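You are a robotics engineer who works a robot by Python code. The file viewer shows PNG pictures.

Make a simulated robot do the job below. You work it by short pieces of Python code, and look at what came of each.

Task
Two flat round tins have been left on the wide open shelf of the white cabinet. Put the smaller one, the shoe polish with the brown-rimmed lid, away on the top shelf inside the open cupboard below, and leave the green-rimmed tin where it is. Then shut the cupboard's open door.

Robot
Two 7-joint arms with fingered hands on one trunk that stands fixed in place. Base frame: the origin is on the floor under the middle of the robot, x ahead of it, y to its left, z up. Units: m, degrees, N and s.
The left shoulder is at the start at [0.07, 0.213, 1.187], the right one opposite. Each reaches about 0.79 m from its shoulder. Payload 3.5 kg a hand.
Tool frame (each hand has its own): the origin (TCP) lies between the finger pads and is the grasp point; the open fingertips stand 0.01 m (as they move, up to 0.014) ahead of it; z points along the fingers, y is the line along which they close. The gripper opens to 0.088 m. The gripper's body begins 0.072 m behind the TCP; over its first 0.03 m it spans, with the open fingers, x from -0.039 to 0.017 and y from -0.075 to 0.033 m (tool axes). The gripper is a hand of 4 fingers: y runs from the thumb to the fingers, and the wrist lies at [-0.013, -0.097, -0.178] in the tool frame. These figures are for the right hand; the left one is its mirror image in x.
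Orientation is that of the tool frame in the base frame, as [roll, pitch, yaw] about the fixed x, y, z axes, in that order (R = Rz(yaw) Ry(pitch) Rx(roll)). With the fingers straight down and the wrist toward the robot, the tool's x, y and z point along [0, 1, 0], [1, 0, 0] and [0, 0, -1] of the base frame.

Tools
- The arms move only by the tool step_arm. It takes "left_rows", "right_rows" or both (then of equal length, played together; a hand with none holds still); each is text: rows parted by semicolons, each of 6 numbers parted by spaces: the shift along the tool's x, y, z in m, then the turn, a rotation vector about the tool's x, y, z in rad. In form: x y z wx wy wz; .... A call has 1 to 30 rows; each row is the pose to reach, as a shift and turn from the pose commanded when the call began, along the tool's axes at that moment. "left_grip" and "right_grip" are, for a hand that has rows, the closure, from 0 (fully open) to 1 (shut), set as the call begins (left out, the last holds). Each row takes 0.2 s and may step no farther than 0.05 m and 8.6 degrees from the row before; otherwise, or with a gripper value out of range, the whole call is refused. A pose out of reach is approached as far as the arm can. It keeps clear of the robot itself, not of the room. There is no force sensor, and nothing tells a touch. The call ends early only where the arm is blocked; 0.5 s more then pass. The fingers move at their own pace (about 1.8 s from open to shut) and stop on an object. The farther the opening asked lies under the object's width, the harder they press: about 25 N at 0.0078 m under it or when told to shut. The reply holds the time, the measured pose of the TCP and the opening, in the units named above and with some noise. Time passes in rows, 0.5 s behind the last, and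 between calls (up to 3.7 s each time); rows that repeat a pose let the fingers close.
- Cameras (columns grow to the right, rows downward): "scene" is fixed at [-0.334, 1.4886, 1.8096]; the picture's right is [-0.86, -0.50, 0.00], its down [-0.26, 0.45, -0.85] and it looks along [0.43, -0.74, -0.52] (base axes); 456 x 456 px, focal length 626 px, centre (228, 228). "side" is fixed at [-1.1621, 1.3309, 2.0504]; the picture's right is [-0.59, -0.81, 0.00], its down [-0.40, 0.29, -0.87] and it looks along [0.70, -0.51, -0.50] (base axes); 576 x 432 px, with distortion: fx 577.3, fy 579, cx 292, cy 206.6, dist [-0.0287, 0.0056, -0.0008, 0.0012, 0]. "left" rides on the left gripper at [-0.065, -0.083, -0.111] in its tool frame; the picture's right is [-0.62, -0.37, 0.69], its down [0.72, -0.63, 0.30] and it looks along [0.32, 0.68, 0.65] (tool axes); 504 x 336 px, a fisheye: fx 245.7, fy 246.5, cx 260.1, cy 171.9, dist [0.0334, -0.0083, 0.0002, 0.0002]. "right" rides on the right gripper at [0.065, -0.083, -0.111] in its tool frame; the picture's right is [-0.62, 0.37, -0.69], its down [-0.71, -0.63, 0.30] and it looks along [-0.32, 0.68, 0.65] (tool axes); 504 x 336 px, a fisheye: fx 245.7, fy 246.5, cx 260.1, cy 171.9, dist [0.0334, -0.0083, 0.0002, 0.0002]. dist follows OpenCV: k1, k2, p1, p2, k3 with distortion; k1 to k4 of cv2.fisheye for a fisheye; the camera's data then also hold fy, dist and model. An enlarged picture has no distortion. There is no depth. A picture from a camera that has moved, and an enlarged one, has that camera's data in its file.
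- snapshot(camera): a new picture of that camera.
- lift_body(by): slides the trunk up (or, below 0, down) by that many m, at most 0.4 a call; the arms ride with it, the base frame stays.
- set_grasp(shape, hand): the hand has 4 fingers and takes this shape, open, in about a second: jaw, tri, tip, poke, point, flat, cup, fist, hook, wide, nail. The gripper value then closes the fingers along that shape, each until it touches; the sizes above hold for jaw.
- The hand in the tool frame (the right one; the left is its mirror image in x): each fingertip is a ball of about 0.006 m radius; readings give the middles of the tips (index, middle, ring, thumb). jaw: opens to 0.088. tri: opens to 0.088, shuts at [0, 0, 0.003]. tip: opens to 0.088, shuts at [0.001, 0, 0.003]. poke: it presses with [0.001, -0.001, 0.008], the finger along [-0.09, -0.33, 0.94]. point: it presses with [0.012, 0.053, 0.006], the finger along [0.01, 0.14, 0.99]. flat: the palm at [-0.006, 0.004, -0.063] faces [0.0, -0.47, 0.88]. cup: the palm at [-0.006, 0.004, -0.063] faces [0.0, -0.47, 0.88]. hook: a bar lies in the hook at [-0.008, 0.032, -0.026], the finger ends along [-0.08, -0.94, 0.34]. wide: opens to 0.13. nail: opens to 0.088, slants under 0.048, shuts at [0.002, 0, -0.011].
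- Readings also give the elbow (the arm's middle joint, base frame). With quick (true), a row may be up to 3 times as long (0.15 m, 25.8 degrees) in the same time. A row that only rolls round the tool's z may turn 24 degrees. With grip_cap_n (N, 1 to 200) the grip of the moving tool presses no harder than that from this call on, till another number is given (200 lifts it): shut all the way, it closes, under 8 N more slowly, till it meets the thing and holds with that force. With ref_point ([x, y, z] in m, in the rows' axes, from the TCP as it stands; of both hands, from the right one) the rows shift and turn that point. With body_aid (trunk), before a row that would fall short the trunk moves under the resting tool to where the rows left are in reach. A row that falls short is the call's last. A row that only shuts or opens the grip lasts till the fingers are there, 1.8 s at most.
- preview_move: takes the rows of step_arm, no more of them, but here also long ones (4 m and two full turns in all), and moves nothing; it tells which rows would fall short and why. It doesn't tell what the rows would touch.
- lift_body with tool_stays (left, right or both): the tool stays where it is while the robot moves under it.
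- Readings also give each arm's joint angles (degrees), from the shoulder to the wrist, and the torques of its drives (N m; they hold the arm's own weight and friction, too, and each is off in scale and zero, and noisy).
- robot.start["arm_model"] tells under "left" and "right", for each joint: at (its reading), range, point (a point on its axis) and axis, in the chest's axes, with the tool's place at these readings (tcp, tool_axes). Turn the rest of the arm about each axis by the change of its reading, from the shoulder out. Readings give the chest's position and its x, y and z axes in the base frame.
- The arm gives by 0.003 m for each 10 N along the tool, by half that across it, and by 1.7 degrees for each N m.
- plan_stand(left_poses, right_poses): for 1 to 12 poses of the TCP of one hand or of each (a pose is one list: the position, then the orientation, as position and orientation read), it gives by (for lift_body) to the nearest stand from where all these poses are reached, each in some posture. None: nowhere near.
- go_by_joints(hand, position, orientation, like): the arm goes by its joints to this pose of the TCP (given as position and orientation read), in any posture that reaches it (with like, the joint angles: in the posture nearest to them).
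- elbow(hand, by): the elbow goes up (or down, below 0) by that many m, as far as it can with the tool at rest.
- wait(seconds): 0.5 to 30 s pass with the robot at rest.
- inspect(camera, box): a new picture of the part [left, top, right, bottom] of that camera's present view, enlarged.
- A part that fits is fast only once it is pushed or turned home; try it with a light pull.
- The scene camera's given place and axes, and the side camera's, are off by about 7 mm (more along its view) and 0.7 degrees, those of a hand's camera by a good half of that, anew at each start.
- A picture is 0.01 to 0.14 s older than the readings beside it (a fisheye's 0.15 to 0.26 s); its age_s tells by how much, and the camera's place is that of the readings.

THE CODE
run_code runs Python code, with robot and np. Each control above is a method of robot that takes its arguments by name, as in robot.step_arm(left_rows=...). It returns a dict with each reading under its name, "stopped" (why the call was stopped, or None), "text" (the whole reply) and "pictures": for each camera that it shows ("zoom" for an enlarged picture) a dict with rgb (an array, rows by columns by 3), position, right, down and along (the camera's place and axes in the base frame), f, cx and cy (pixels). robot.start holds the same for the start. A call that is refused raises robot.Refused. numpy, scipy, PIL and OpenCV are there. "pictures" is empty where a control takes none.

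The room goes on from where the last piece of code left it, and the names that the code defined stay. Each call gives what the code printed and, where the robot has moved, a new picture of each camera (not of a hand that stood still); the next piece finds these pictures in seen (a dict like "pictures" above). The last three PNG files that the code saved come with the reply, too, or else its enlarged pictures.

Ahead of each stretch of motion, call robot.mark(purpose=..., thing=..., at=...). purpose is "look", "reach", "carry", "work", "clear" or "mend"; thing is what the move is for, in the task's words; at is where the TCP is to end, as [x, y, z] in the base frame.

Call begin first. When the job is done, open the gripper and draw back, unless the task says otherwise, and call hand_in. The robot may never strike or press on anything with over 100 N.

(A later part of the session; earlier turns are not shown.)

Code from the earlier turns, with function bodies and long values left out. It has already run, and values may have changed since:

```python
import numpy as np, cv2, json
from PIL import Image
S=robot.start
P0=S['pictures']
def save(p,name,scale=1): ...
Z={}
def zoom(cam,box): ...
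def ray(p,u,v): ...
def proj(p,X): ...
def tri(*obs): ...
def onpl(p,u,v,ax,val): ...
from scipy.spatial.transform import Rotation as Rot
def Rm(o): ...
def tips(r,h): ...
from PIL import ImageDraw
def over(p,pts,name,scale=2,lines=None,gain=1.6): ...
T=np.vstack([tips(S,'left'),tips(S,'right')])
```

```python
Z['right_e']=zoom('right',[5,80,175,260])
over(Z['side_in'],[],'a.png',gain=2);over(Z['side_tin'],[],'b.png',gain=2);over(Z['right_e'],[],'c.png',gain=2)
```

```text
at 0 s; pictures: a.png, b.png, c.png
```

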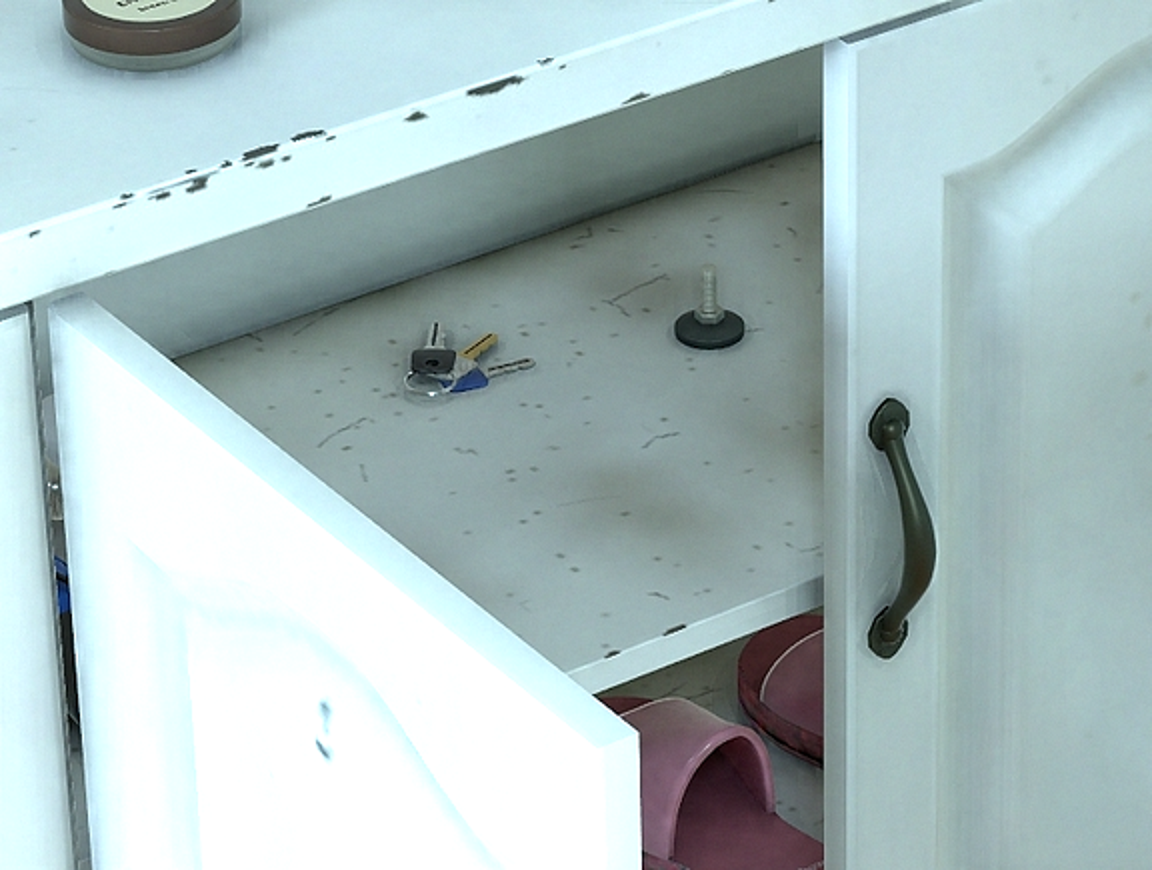

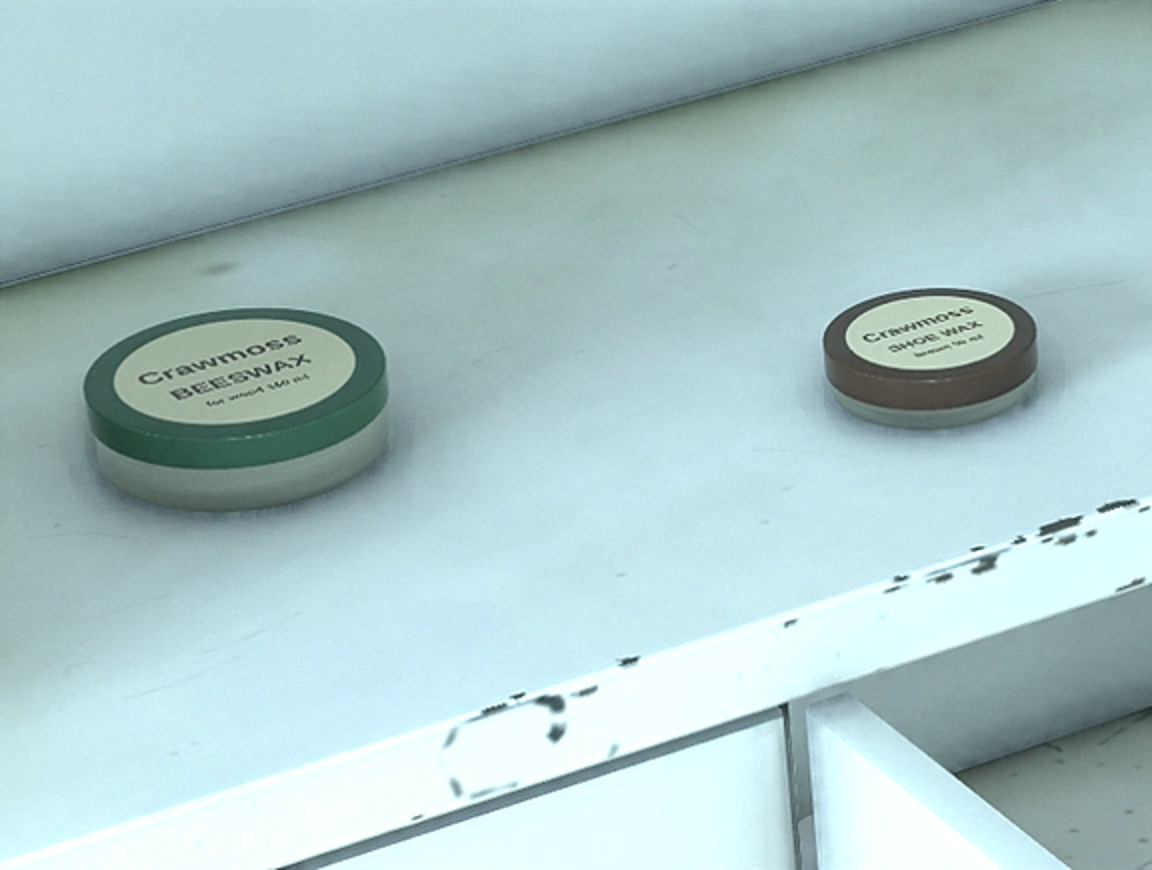

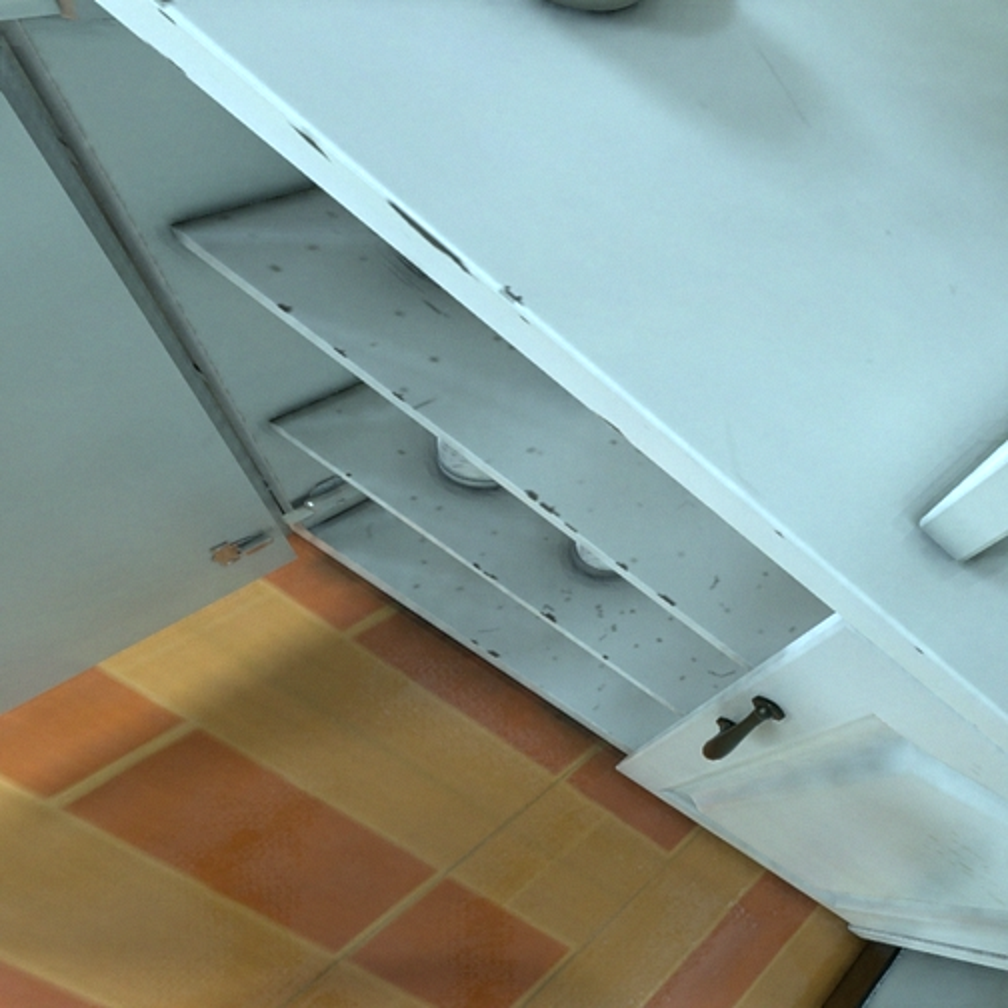

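```python
from scipy.optimize import least_squares
def h2(k,U,V): return (Z[k],(U+.5)/2-.5,(V+.5)/2-.5)
for k in Z: Z[k]['cam']=k.split('_')[0].rstrip('1')
for k in P0: P0[k]['cam']=k
F={
'chipA':[h2('left_in',432,142),h2('scene_e',584,235),h2('side_in',416,116),h2('right_e',311,141)],
'chipC':[h2('left_in',337,302),h2('scene_e',520,335),h2('side_in',319,202)],
'chipD':[h2('left_in',285,260),h2('scene_e',508,271),h2('side_in',307,135)],
'chipE':[h2('scene_e',819,71),h2('left_r',384,759),h2('right_e',779,533),h2('scene_h',487,844)],
'chipF':[h2('left_r',485,656),h2('right_e',919,650),h2('scene_h',624,749)],
'sh1':[h2('side_in',675,629),h2('left_in',935,177),h2('right_e',667,599)],
'sh2':[h2('side_in',613,653),h2('left_in',861,242),h2('right_e',622,570)],
'sh3':[h2('side_in',658,595),h2('left_in',893,126),h2('right_e',715,582)],
'sh4':[h2('side_in',574,569),h2('left_in',771,116)],
'divL':[h2('left_r',371,698),h2('scene_h',335,848),h2('right_e',921,523)],
'divR':[h2('left_r',401,667),h2('scene_h',372,824),h2('right_e',962,560)],
'rdbot':[h2('left_d',645,98),h2('side_d',568,462),h2('right_e',617,767)],
'rdtop':[h2('left_r',440,740),h2('side_in',857,42),h2('scene_e',871,102)],
'fl1':[h2('side_d',678,641),h2('left_d',863,292),h2('right_e',342,953)],
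'fl2':[h2('side_d',627,589),h2('left_d',767,224),h2('right_e',442,873)],
'fl3':[h2('side_d',673,465),h2('left_d',780,60),h2('right_e',671,852)],
'rh':[h2('left_r',472,871),h2('side_in',889,423),h2('scene_d',374,263),h2('right_e',768,709)],
'dfo':[h2('side_in',598,746),h2('scene_d',553,459)],
'dfi':[h2('side_in',638,733),h2('scene_d',564,447)],
'dho':[h2('side_in',50,305),h2('scene_e',324,487),h2('left_in',61,583)],
'dbot':[h2('side_d',491,855),h2('left_d',702,597)],
'dmark':[h2('side_in',323,750),h2('scene_e',762,859)],
'dh1':[h2('scene_d',509,712),h2('side_d',443,275)],
'dh2':[h2('scene_d',506,838),h2('side_d',448,380)],
'foot':[h2('side_in',709,267),h2('scene_e',579,351)],
'key':[h2('side_in',534,363),h2('scene_e',444,471)],
'shL':[h2('left_in',354,680),h2('right_e',173,226)],
'tin':[(Z['side_tin'],464.5,166),(Z['scene_tin'],221,210.5),(Z['left_tin'],233,262),(Z['right_tin'],271,223)],
't0':[h2('scene_h',187,553),h2('side_h',236,589)],
't1':[h2('scene_h',153,572),h2('side_h',194,601)],
't2':[h2('scene_h',118,578),h2('side_h',152,601)],
't3':[h2('scene_h',478,630),h2('side_h',396,698)],
't4':[h2('side_h',964,340)],'t5':[h2('side_h',998,335)],'t6':[h2('side_h',1030,317)],
't7':[h2('scene_h',740,293)],
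}
known={'t%d'%i:T[i] for i in range(8)}
cams=['scene','side','left','right']
def corr(p,c):
    q=dict(p);A=np.array([p['right'],p['down'],p['along']],float).T
    A2=A@Rot.from_rotvec(c[3:]).as_matrix()
    q['position']=np.array(p['position'])+A@c[:3];q['right'],q['down'],q['along']=A2.T
    return q
def BA(F,known,extra=None):
    names=list(F)
    X0=np.array([known[n] if n in known else tri(*F[n])[0] for n in names])
    loc={n:[] for n in names}
    for n in names:
        for p,u,v in F[n]:
            A=np.array([p['right'],p['down'],p['along']],float).T
            o,d=ray(p,u,v);loc[n].append((cams.index(p['cam']),o,A,A.T@d))
    def res(x,split=False):
        C=x[:24].reshape(4,6);X=x[24:].reshape(-1,3);r=[];per={}
        Rs=[Rot.from_rotvec(c[3:]).as_matrix() for c in C]
        for i,c in enumerate(C):
            s=1 if i<2 else .55
            r+=list(c[:3]/(.006*s))+list(c[3:]/(np.radians(.6)*s))
        for n,Xi in zip(names,X):
            per[n]=[]
            for ci,o,A,dl in loc[n]:
                o2=o+A@C[ci,:3];d=A@Rs[ci]@dl;w=Xi-o2;L=np.linalg.norm(w)
                e=np.cross(d,w);r+=list(e/(L*(.0006 if ci<2 else .0018)));per[n].append(round(float(np.linalg.norm(e))*1000,1))
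            if n in known: r+=list((Xi-known[n])/.0012)
            if n.startswith('fl'): r.append(Xi[2]/.001)
        if extra: r+=extra(dict(zip(names,X)))
        return per if split else np.array(r)
    s=least_squares(res,np.concatenate([np.zeros(24),X0.ravel()]),loss='soft_l1',x_scale=.01)
    C=dict(zip(cams,s.x[:24].reshape(4,6)));X=dict(zip(names,s.x[24:].reshape(-1,3)));per=res(s.x,True)
    for c in cams: print(c,(C[c][:3]*1000).round(1),np.degrees(C[c][3:]).round(2))
    for n in names: print(n,X[n].round(4),per[n])
    return C,X
C,X=BA(F,known)
def cc(p,cam=None): return corr(p,C[cam or p['cam']])
```

```text
scene [ 3.6 -3.1  0.3] [-0.32 -0.02 -0.34]
side [-1.6 -2.1  1.1] [ 0.23 -0.27  0.1 ]
left [-3.3  2.1 -1.4] [-0.02 -0.37 -0.27]
right [ 3.8 -0.7  0.9] [-0.35  0.33  0.11]
chipA [0.5993 0.2594 0.9949] [0.6, 0.4, 0.2, 0.1]
chipC [0.5982 0.309  0.9708] [0.0, 0.1, 0.3]
chipD [0.6015 0.3104 1.0011] [0.2, 0.3, 0.6]
chipE [0.5983 0.076  0.9974] [1.5, 0.7, 0.1, 45.7]
chipF [0.5961 0.0033 1.0024] [2.6, 0.4, 56.5]
sh1 [0.6367 0.1075 0.6652] [0.3, 0.4, 0.1]
sh2 [0.6357 0.1422 0.665 ] [1.3, 1.1, 2.0]
sh3 [0.6657 0.0967 0.665 ] [0.6, 0.2, 0.5]
sh4 [0.7078 0.1163 0.6656] [0.3, 0.3]
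divL [0.6414 0.041  1.0011] [1.1, 0.8, 0.2]
divR [0.6418 0.0162 1.0005] [0.5, 0.5, 0.1]
rdbot [0.6039 0.0329 0.0456] [0.6, 0.1, 0.4]
rdtop [0.5991 0.0337 0.9627] [0.8, 1.9, 0.1]
fl1 [ 3.466e-01  7.460e-02 -1.000e-04] [2.0, 0.7, 4.1]
fl2 [ 0.4395  0.0716 -0.    ] [0.4, 1.7, 1.6]
fl3 [ 5.643e-01 -9.320e-02  2.000e-04] [1.4, 3.1, 0.5]
rh [0.5987 0.0109 0.7607] [1.3, 1.5, 0.7, 0.9]
dfo [0.2019 0.4376 0.9648] [0.0, 0.0]
dfi [0.2041 0.4191 0.9617] [0.2, 0.1]
dho [0.6003 0.4365 0.963 ] [1.2, 0.3, 0.2]
dbot [0.2039 0.4193 0.0423] [0.6, 1.5]
dmark [0.3952 0.4378 0.8588] [0.1, 0.0]
dh1 [0.2262 0.441  0.7528] [0.3, 0.5]
dh2 [0.2277 0.4383 0.6363] [0.1, 0.2]
foot [ 0.8562 -0.0661  0.704 ] [0.4, 0.2]
key [0.8841 0.0226 0.665 ] [0.2, 0.1]
shL [0.6365 0.4284 0.6648] [0.3, 0.3]
tin [0.7167 0.3165 1.0236] [0.2, 1.0, 1.9, 1.0]
t0 [0.4571 0.3827 1.2704] [0.4, 0.1]
t1 [0.4582 0.3969 1.2696] [0.3, 0.1]
t2 [0.4589 0.4113 1.2724] [0.5, 0.5]
t3 [0.3584 0.3884 1.2708] [0.0, 0.2]
t4 [ 0.601  -0.002   1.2204] [0.5]
t5 [ 0.602  -0.0164  1.2186] [0.6]
t6 [ 0.6014 -0.0304  1.2224] [0.4]
t7 [ 0.5015 -0.0073  1.2208] [0.3]
at 0 s; pictures: none, as the robot has not moved
```

```python
F['chipE']=F['chipE'][:3];F['chipF']=F['chipF'][:2]+[h2('scene_h',487,844)]
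C,X=BA(F,known)
def P2(k,U,V,ax,val):
    p,u,v=h2(k,U,V);return onpl(cc(p),u,v,ax,val)
print('grey handle',P2('left_in',515,335,2,.675),P2('left_in',385,260,2,.675),P2('left_in',410,247,2,.675))
print('umbrella',P2('left_in',375,480,2,.685),P2('left_in',310,515,2,.685),P2('left_in',290,365,2,.685))
print('keys',P2('side_in',405,385,2,.665),P2('side_in',485,385,2,.665),P2('side_in',436,323,2,.665))
print('back',P2('side_in',500,255,2,.665),P2('side_in',700,182,2,.665))
print('brush',P2('scene_e',785,345,2,.665))
print('upper shelf',tri((cc(P0['side']),290,64),(cc(P0['scene']),185,10)))
def circ(c,r,z): 
    a=np.linspace(0,2*np.pi,40);return np.stack([c[0]+r*np.cos(a),c[1]+r*np.sin(a),np.full(40,z)],1)
t=X['tin']
for k,n in zip(['scene_tin','left_tin','side_tin'],'abc'):
    over(cc(Z[k]),[t],n+'.png',lines=[circ(t,.035,t[2]),circ(t,.034,1.001)])
```

```text
scene [ 2.7 -3.  -0.3] [-0.32  0.01 -0.3 ]
side [-1.  -1.7  0.8] [ 0.24 -0.3   0.14]
left [-3.1  2.1 -0.2] [-0.02 -0.37 -0.24]
right [ 3.9 -1.   1.3] [-0.28  0.26  0.07]
chipA [0.5992 0.2597 0.9951] [0.6, 0.4, 0.2, 0.2]
chipC [0.598  0.3093 0.9711] [0.0, 0.1, 0.3]
chipD [0.6012 0.3108 1.0015] [0.2, 0.4, 0.6]
chipE [0.5991 0.0765 0.996 ] [0.4, 0.5, 0.1]
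chipF [0.5993 0.0028 0.9965] [0.1, 0.1, 0.2]
sh1 [0.6367 0.1082 0.6654] [0.2, 0.4, 0.2]
sh2 [0.6356 0.1428 0.6652] [1.2, 1.2, 2.0]
sh3 [0.6657 0.0975 0.6652] [0.5, 0.3, 0.4]
sh4 [0.7075 0.1171 0.6661] [0.2, 0.2]
divL [0.6414 0.0416 1.0012] [0.6, 0.8, 0.3]
divR [0.6418 0.0168 1.0005] [0.1, 0.9, 0.3]
rdbot [0.604 0.034 0.046] [0.7, 0.1, 0.4]
rdtop [0.5982 0.0352 0.9635] [1.1, 2.3, 0.2]
fl1 [ 3.469e-01  7.540e-02 -1.000e-04] [2.0, 0.7, 3.8]
fl2 [ 0.4397  0.0725 -0.    ] [0.3, 1.7, 1.4]
fl3 [ 5.646e-01 -9.220e-02  2.000e-04] [1.5, 3.1, 0.4]
rh [0.5986 0.0115 0.7609] [0.9, 1.4, 0.4, 0.6]
dfo [0.202  0.4378 0.9647] [0.1, 0.0]
dfi [0.2041 0.4194 0.9616] [0.2, 0.1]
dho [0.6003 0.4365 0.9631] [1.0, 0.3, 0.2]
dbot [0.2044 0.42   0.042 ] [0.6, 1.5]
dmark [0.3951 0.4382 0.859 ] [0.1, 0.0]
dh1 [0.2262 0.4415 0.7528] [0.3, 0.5]
dh2 [0.2277 0.4389 0.6364] [0.1, 0.1]
foot [ 0.8545 -0.0644  0.7054] [0.4, 0.3]
key [0.8824 0.0242 0.6664] [0.2, 0.1]
shL [0.6359 0.4283 0.6665] [0.1, 0.1]
tin [0.7163 0.3168 1.0239] [0.3, 1.0, 1.9, 0.9]
t0 [0.4571 0.3827 1.2704] [0.4, 0.1]
t1 [0.4582 0.3969 1.2697] [0.2, 0.1]
t2 [0.4589 0.4113 1.2725] [0.5, 0.5]
t3 [0.3584 0.3884 1.2708] [0.0, 0.2]
t4 [ 0.601  -0.002   1.2203] [0.5]
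t5 [ 0.602  -0.0164  1.2186] [0.6]
t6 [ 0.6014 -0.0304  1.2223] [0.4]
t7 [ 0.5014 -0.0074  1.2208] [0.3]
grey handle [0.7089 0.2579 0.675 ] [0.7914 0.2668 0.675 ] [0.7864 0.2544 0.675 ]
umbrella [0.6972 0.3514 0.685 ] [0.7072 0.3855 0.685 ] [0.7795 0.3378 0.685 ]
keys [0.9037 0.0877 0.665 ] [0.88   0.0554 0.665 ] [0.9479 0.041  0.665 ]
back [ 0.9892 -0.025   0.665 ] [ 0.9941 -0.1558  0.665 ]
brush [ 0.8016 -0.1868  0.665 ]
upper shelf (array([0.6426, 0.0449, 1.4211]), [0.0013, 0.0013])
at 0 s; pictures: a.png, b.png, c.png
```

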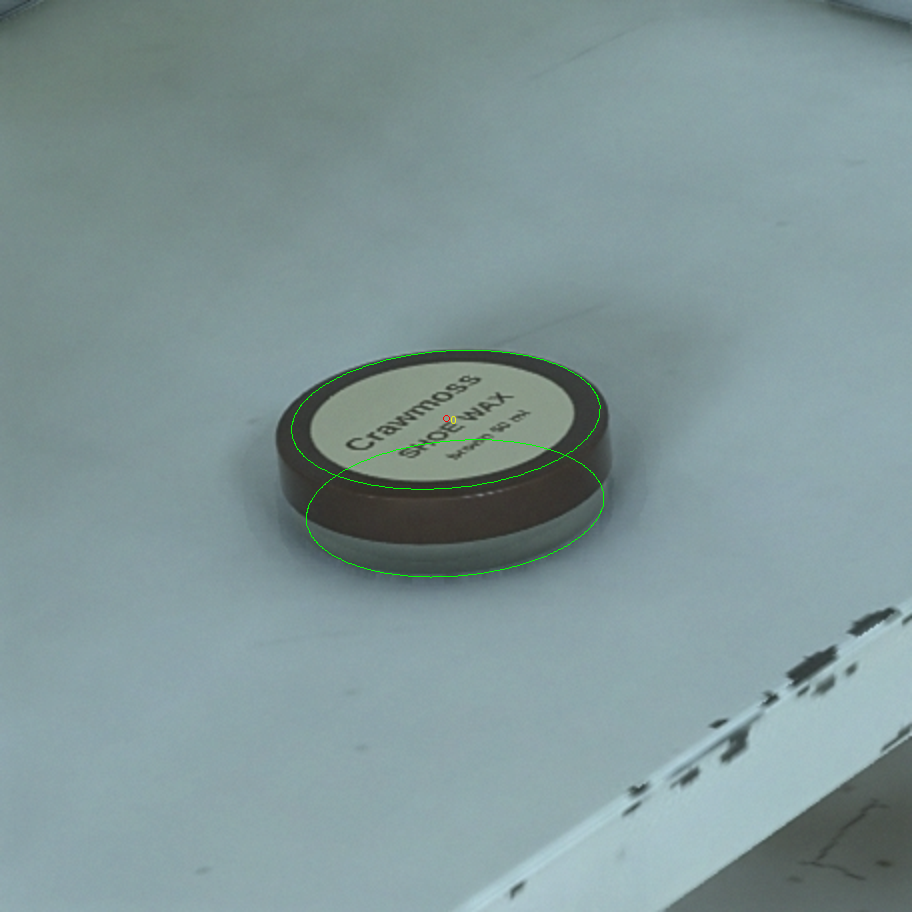

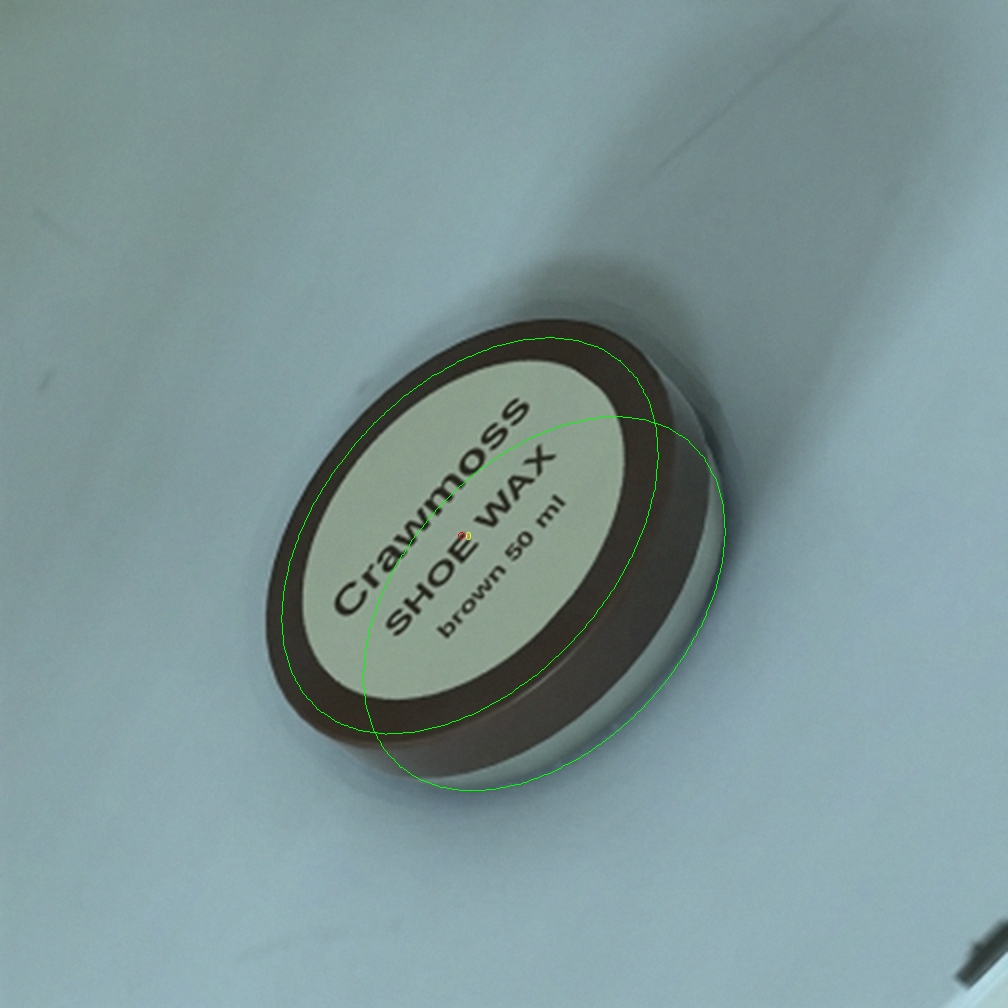

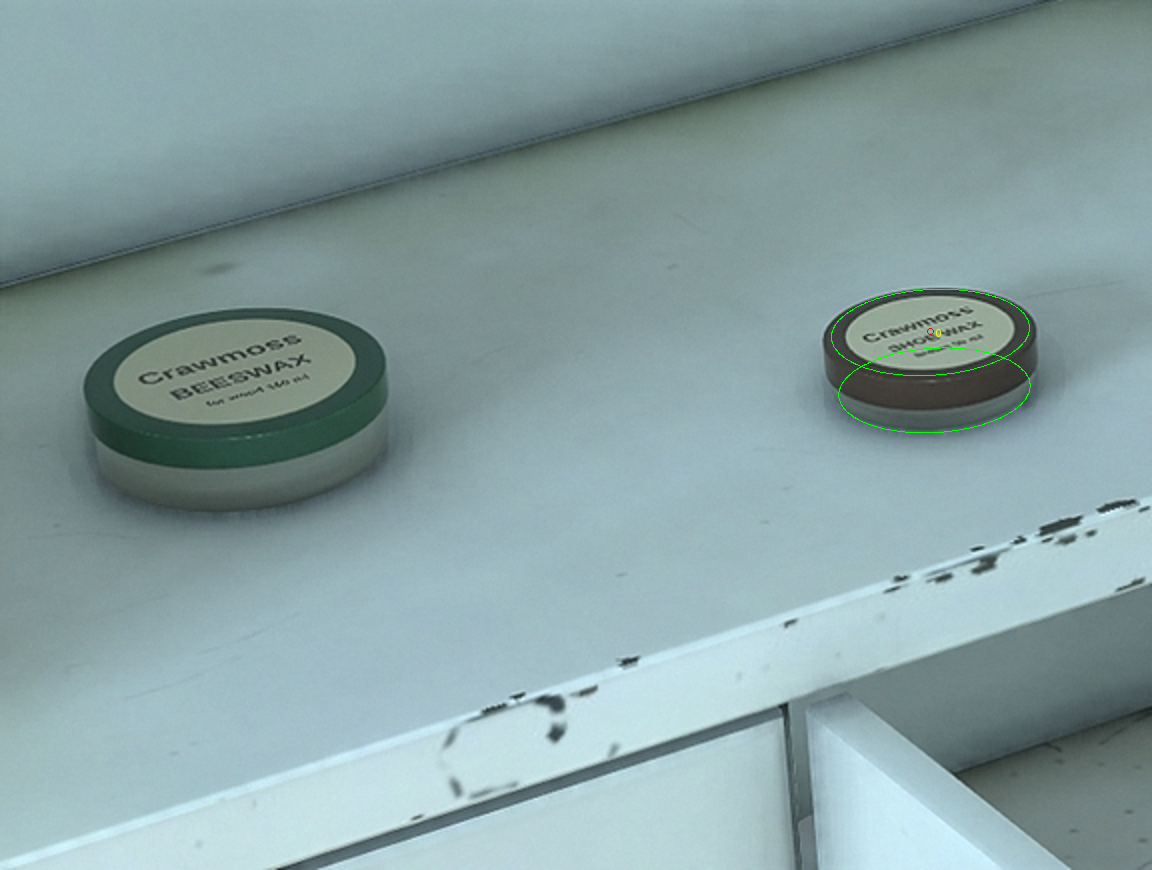

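```python
print('glass door',tri((cc(P0['side']),368,141),(cc(P0['scene']),254,112)))
print([onpl(cc(P0['side']),u,v,2,1.005) for u,v in [(368,141),(440,172)]],[onpl(cc(P0['scene']),u,v,2,1.005) for u,v in [(254,112),(328,127)]])
R0=Rm([180,0,90])
cmd={h:(np.array(S[h+'_position']),R0.copy()) for h in ['left','right']}
def rows(h,poses):
    p0,Rr=cmd[h];out=[]
    for p,R in poses:
        d=Rr.T@(np.array(p)-p0);w=Rot.from_matrix(Rr.T@R).as_rotvec()
        out.append(' '.join('%.5f'%x for x in [*d,*w]))
    return '; '.join(out)
def show(r):
    print({k:v for k,v in r.items() if k not in('pictures','text')})
r=robot.preview_move(left_rows=rows('left',[([.6,.33,1.13],R0),([.7165,.313,1.06],R0),([.7165,.313,1.0145],R0),([.7165,.313,1.05],R0),([.48,.2,1.05],R0)]))
print(r['text'])
r=robot.preview_move(right_rows=rows('right',[([.42,-.13,1.222],R0)]))
print(r['text'])
r=robot.plan_stand(left_poses=[[.72,.165,.678,180,0,90],[.72,.165,.70,180,0,90],[.5,.165,.70,180,0,90]])
print(r['text'])
```

```text
glass door (array([ 0.6721, -0.4245,  0.9687]), [0.0018, 0.0018])
[array([ 0.6138, -0.3685,  1.005 ]), array([ 0.2039, -0.3903,  1.005 ])] [array([ 0.6263, -0.3382,  1.005 ]), array([ 0.3537, -0.3469,  1.005 ])]
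every row is in reach
left fingertips at the last pose, as now bent (base frame): [[0.527, 0.194, 1.049], [0.528, 0.208, 1.048], [0.528, 0.222, 1.051], [0.428, 0.199, 1.05]]
every row is in reach
right fingertips at the last pose, as now bent (base frame): [[0.466, -0.126, 1.221], [0.467, -0.14, 1.22], [0.467, -0.154, 1.223], [0.367, -0.131, 1.222]]
by: -0.3
at 0 s; pictures: scene, side
```

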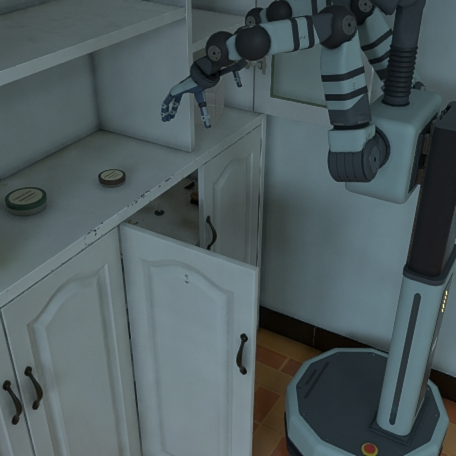

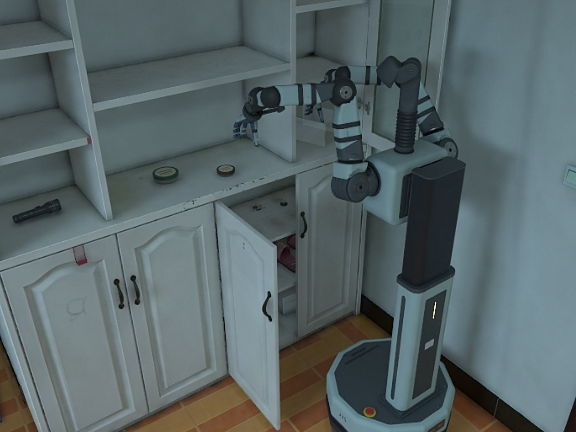

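```python
from scipy.spatial.transform import Slerp
from scipy.special import comb
def ease(n,ramp=.3):
    t=np.linspace(0,1,2001);v=np.minimum(1,np.minimum(t,1-t)/ramp+.12);s=np.cumsum(v);s=(s-s[0])/(s[-1]-s[0])
    return np.interp(np.arange(1,n+1)/n,t,s)
def bez(ctrl,n,Ra=None,Rb=None,ramp=.3):
    ctrl=np.array(ctrl,float);k=len(ctrl)-1;t=np.linspace(0,1,500)
    B=sum(comb(k,i)*(t**i*(1-t)**(k-i))[:,None]*ctrl[i] for i in range(k+1))
    L=np.r_[0,np.cumsum(np.linalg.norm(np.diff(B,axis=0),axis=1))];L/=L[-1]
    s=ease(n,ramp);Ps=np.stack([np.interp(s,L,B[:,j]) for j in range(3)],1)
    Ra=R0 if Ra is None else Ra;Rb=Ra if Rb is None else Rb
    Rs=Slerp([0,1],Rot.from_matrix([Ra,Rb]))(np.clip(s,0,1)).as_matrix()
    return list(zip(Ps,Rs))
def maxstep(h,poses):
    q=[cmd[h]]+list(poses)
    return max(np.linalg.norm(np.array(b[0])-a[0]) for a,b in zip(q,q[1:])),max(np.degrees(Rot.from_matrix(a[1].T@b[1]).magnitude()) for a,b in zip(q,q[1:]))
def go(left=None,right=None,**kw):
    a={}
    if left: a['left_rows']=rows('left',left)
    if right: a['right_rows']=rows('right',right)
    r=robot.step_arm(**a,**kw)
    if left: cmd['left']=(np.array(left[-1][0],float),left[-1][1])
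    if right: cmd['right']=(np.array(right[-1][0],float),right[-1][1])
    print(r['text']);return r
Lp=bez([cmd['left'][0],[.56,.34,1.13],[.7165,.313,1.14],[.7165,.313,1.055]],13)
Rp=bez([cmd['right'][0],[.45,-.10,1.222]],13)
print(maxstep('left',Lp),maxstep('right',Rp));print(np.array([p for p,_ in Lp]).round(3))
robot.mark(purpose='reach',thing='shoe polish tin with the brown-rimmed lid',at=[.7165,.313,1.0145])
r=go(left=Lp,right=Rp,left_grip=0)
```

```text
(np.float64(0.039619818723475295), np.float64(6.36110936292703e-15)) (np.float64(0.013809588931783514), np.float64(6.36110936292703e-15))
[[0.416 0.385 1.266]
 [0.43  0.381 1.253]
 [0.453 0.374 1.235]
 [0.484 0.366 1.213]
 [0.517 0.357 1.192]
 [0.551 0.348 1.174]
 [0.586 0.34  1.157]
 [0.621 0.332 1.141]
 [0.656 0.325 1.125]
 [0.689 0.318 1.105]
 [0.709 0.314 1.083]
 [0.716 0.313 1.065]
 [0.716 0.313 1.055]]
clock: 3.9
left_position: [0.713, 0.3115, 1.0555]
left_orientation: [-179.9, 0.2, 90.0]
left_opening: 0.0876
left_shape: jaw
left_fingertips: [[-0.0047, 0.0492, 0.0015], [0.0093, 0.0499, 0.002], [0.0235, 0.0496, 0.0001], [0.0006, -0.0502, 0.0015]]
left_joint angles: [115.0, 4.3, -34.3, 42.1, -39.3, -26.9, 24.3]
left_joint torques: [18.6, -1.52, -0.43, -5.71, 0.28, 0.2, 0.13]
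left_elbow: [0.3462, 0.2509, 1.2904]
right_position: [0.4473, -0.1015, 1.2232]
right_orientation: [-179.9, 0.1, 90.0]
right_opening: 0.0877
right_shape: jaw
right_fingertips: [[0.0048, 0.0491, 0.0016], [-0.009, 0.0505, 0.0034], [-0.0231, 0.0498, -0.0003], [-0.0002, -0.0505, 0.0016]]
right_joint angles: [161.2, 23.2, 60.5, 111.4, 64.9, -23.6, -4.8]
right_joint torques: [7.29, 0.55, 3.36, -4.61, -0.07, 0.51, -0.11]
right_elbow: [0.1754, -0.3087, 1.4485]
left joints allow a turn about the tool's z of: [20.0, -60.0]
right joints allow a turn about the tool's z of: [70.0, -170.0]
trunk travel left (down, up): [-0.75, 0.09]
chest position: [0.0046, 0.0003, 1.1862]
chest axes: [[1.0, 0.0, -0.0032], [0.0, 1.0, -0.0002], [0.0032, 0.0002, 1.0]]
at 4 s; pictures: scene, right, left, side
```

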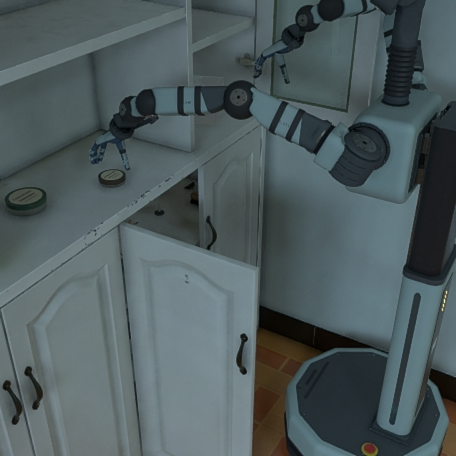

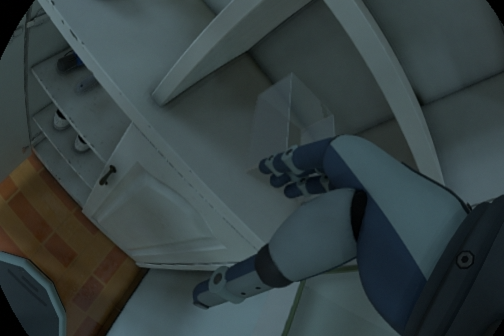

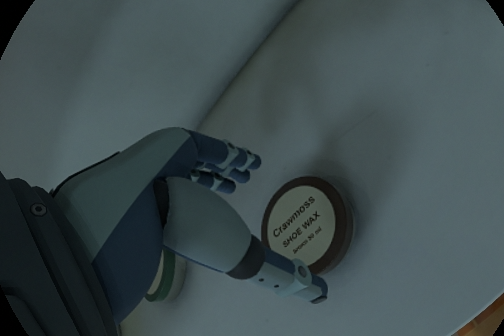

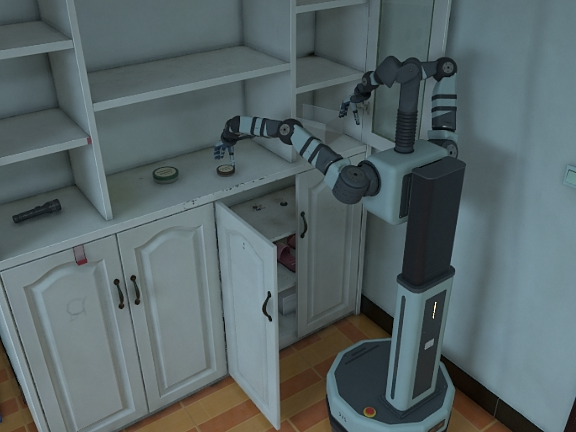

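```python
def zoom(cam,box):
    global last
    last=robot.inspect(camera=cam,box=box)
    p=last['pictures']['zoom'];p['cam']=cam;return p
Z['left_t2']=zoom('left',[220,140,380,310]);print(last.get('left_position'))
Z['scene_t2']=zoom('scene',[72,120,152,200])
Z['side_g']=zoom('side',[340,30,500,190])
T2=tips(r,'left')
over(cc(Z['left_t2']),np.vstack([T2,t]),'a.png',lines=[circ(t,.0377,1.0225)])
over(cc(Z['scene_t2']),np.vstack([T2,t]),'b.png',lines=[circ(t,.0377,1.0225)])
over(cc(Z['side_g']),[r['right_elbow']],'c.png')
```

```text
None
at 4 s; pictures: a.png, b.png, c.png
```

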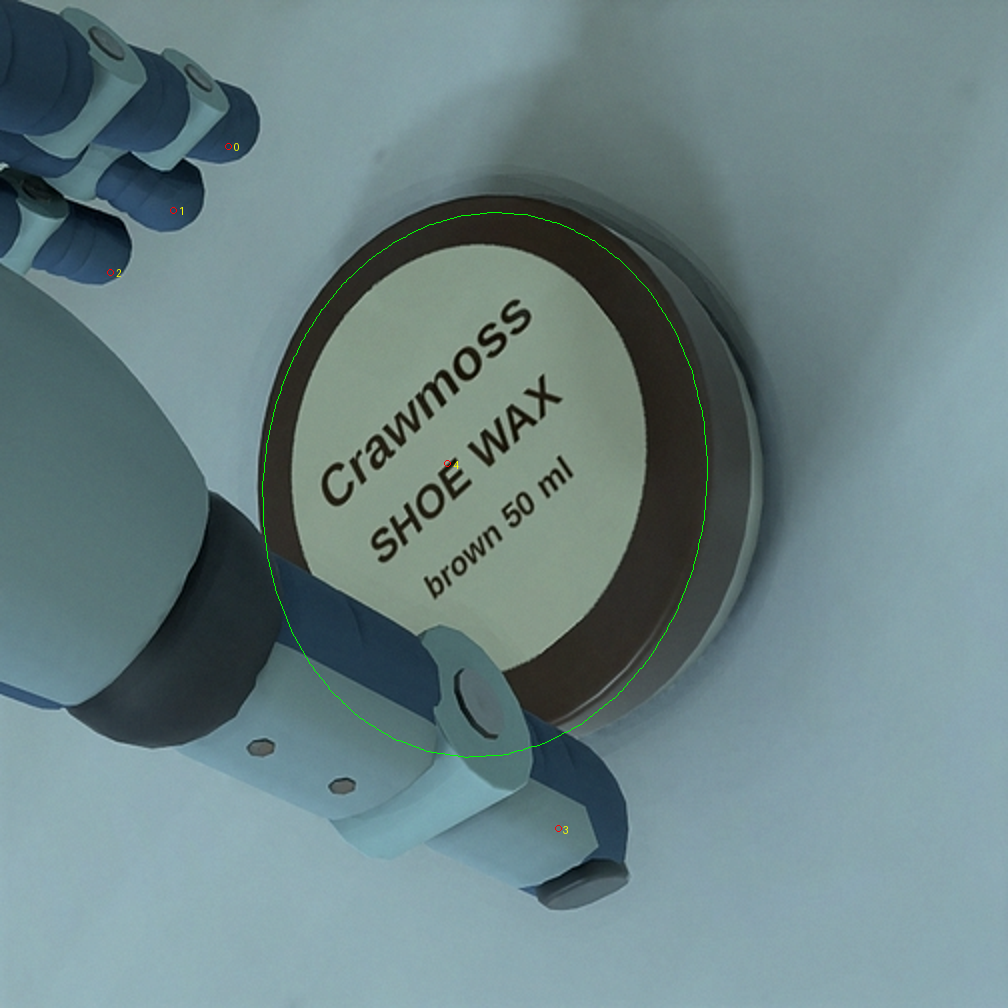

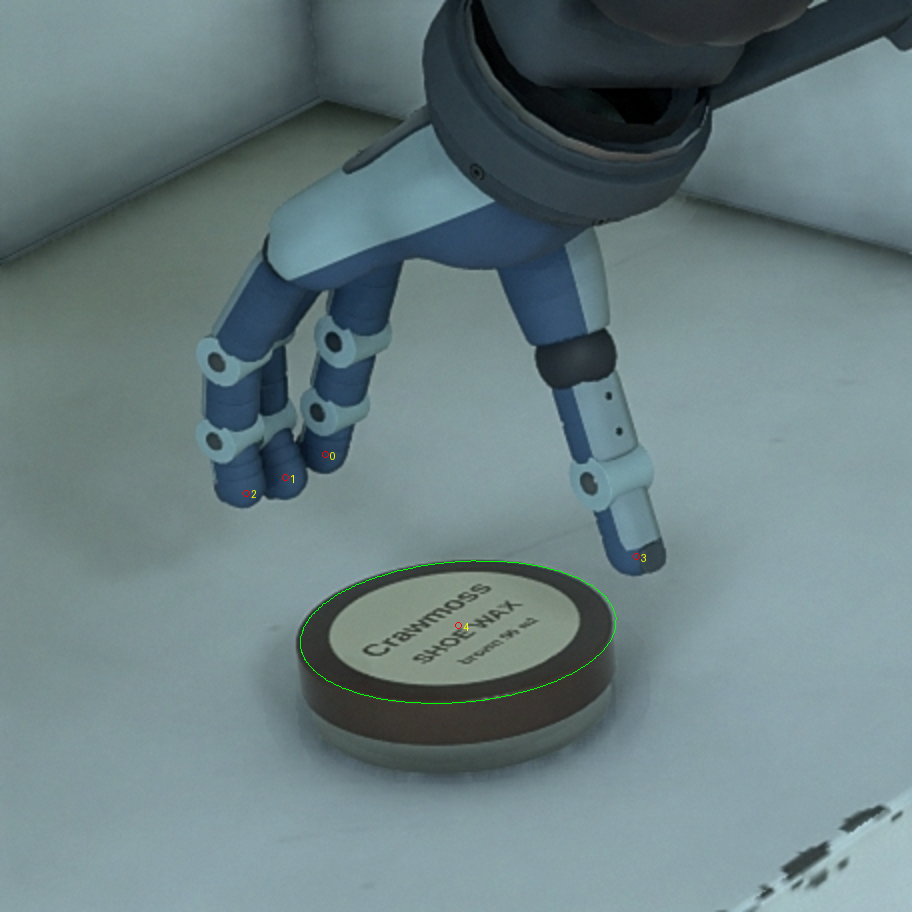

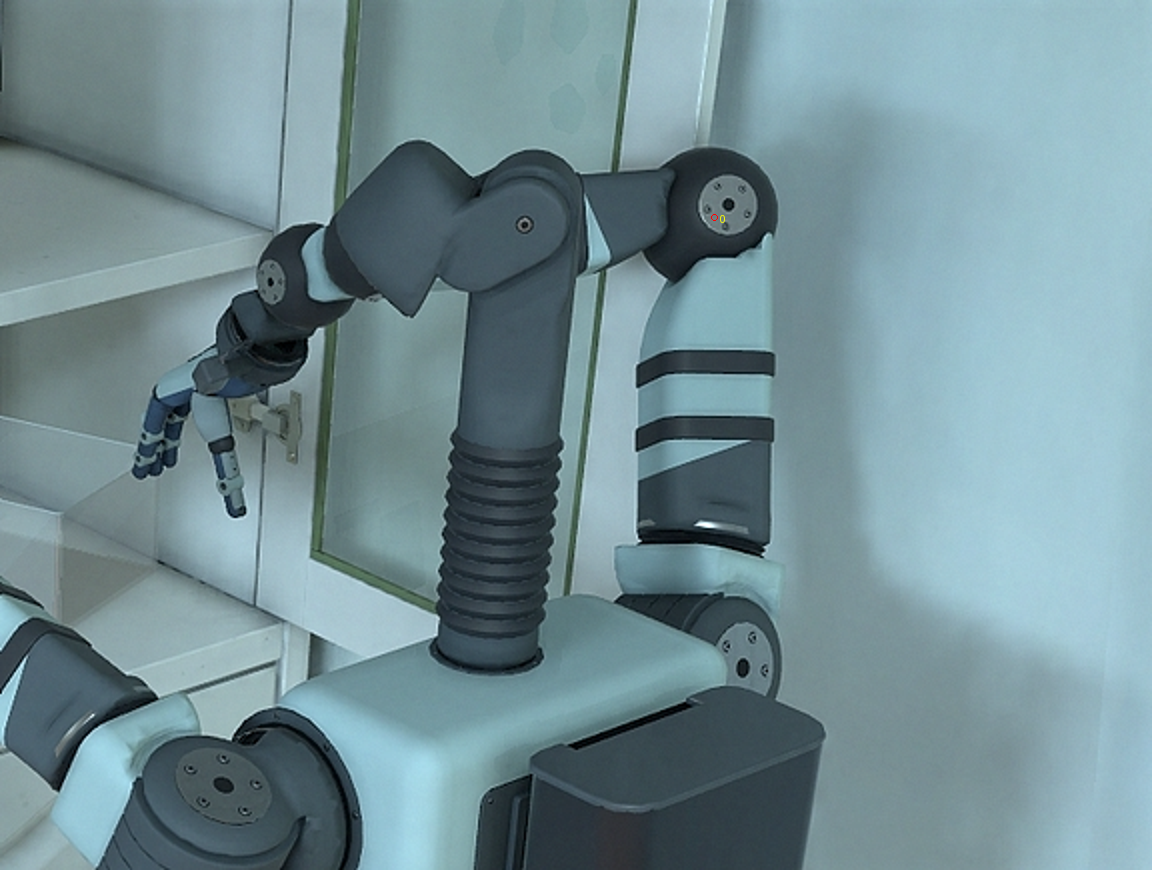

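```python
Z['scene_g']=zoom('scene',[235,0,415,180])
Z['right_g']=zoom('right',[240,236,400,336])
over(cc(Z['scene_g']),[],'a.png');over(cc(Z['right_g']),[],'b.png',gain=2)
over(cc(P0['side']),[],'c.png',gain=1.8)
```

```text
at 4 s; pictures: a.png, b.png, c.png
```

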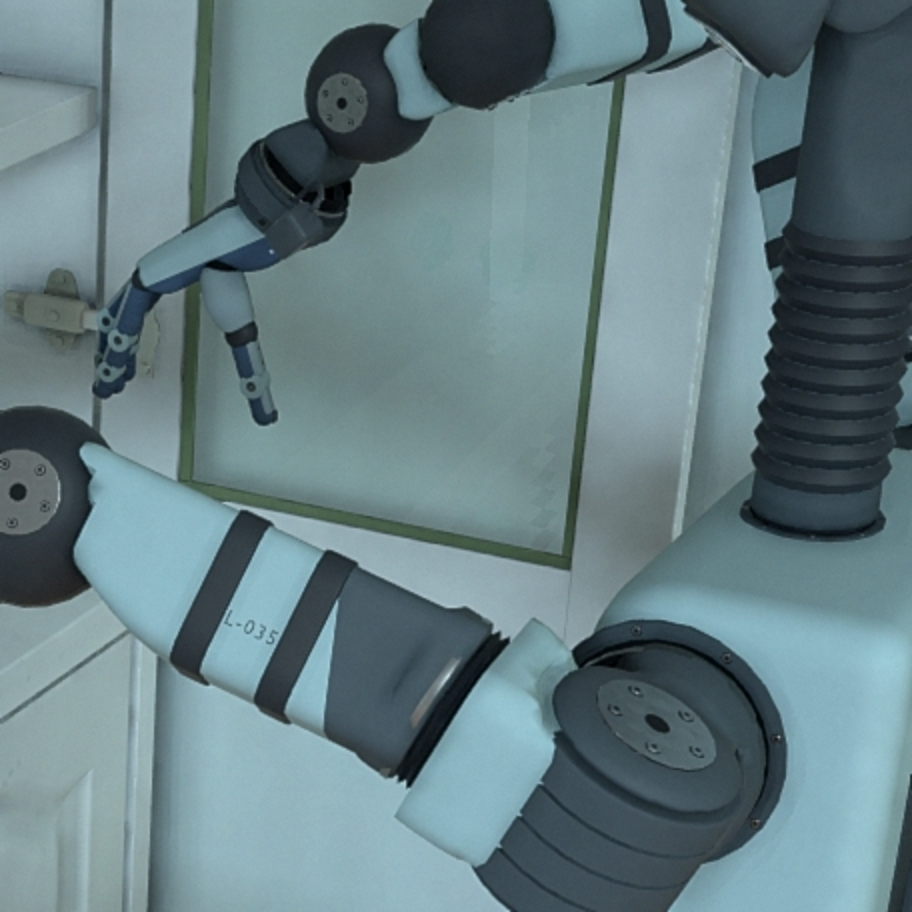

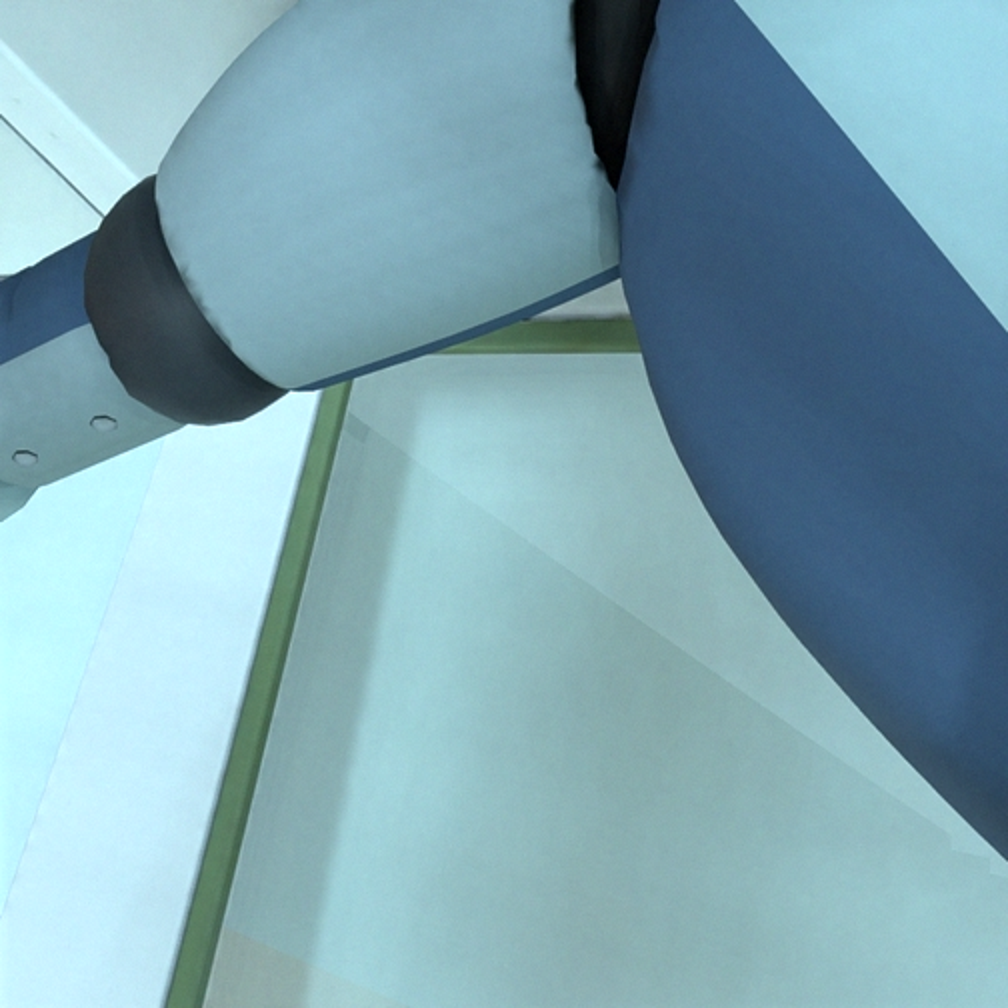

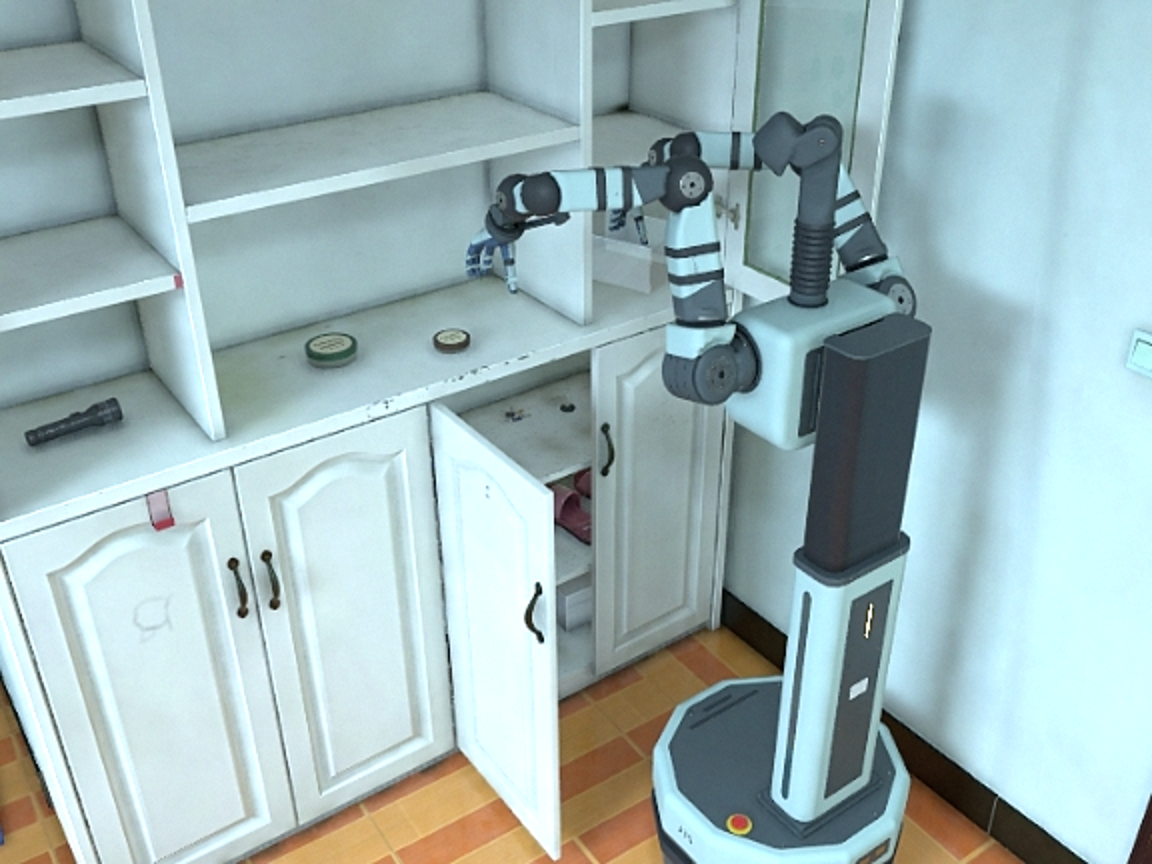

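```python
def H(k,U,V):
    p,u,v=h2(k,U,V);return (cc(p),u,v)
g=tri(H('scene_g',179,483),H('side_g',311,556));print(g)
print(P2('scene_g',571,569,2,g[0][2]))
for y in(-.35,-.37,-.39):print(y,P2('scene_g',700,320,1,y),P2('side_g',705,60,1,y))
```

```text
(array([ 0.5679, -0.3423,  1.0731]), [0.0021, 0.0021])
[ 0.289  -0.3367  1.0731]
-0.35 [ 0.231  -0.35    1.2372] [ 0.2339 -0.35    1.5344]
-0.37 [ 0.2371 -0.37    1.231 ] [ 0.2505 -0.37    1.5282]
-0.39 [ 0.2433 -0.39    1.2247] [ 0.2671 -0.39    1.5221]
at 4 s; pictures: none, as the robot has not moved
```

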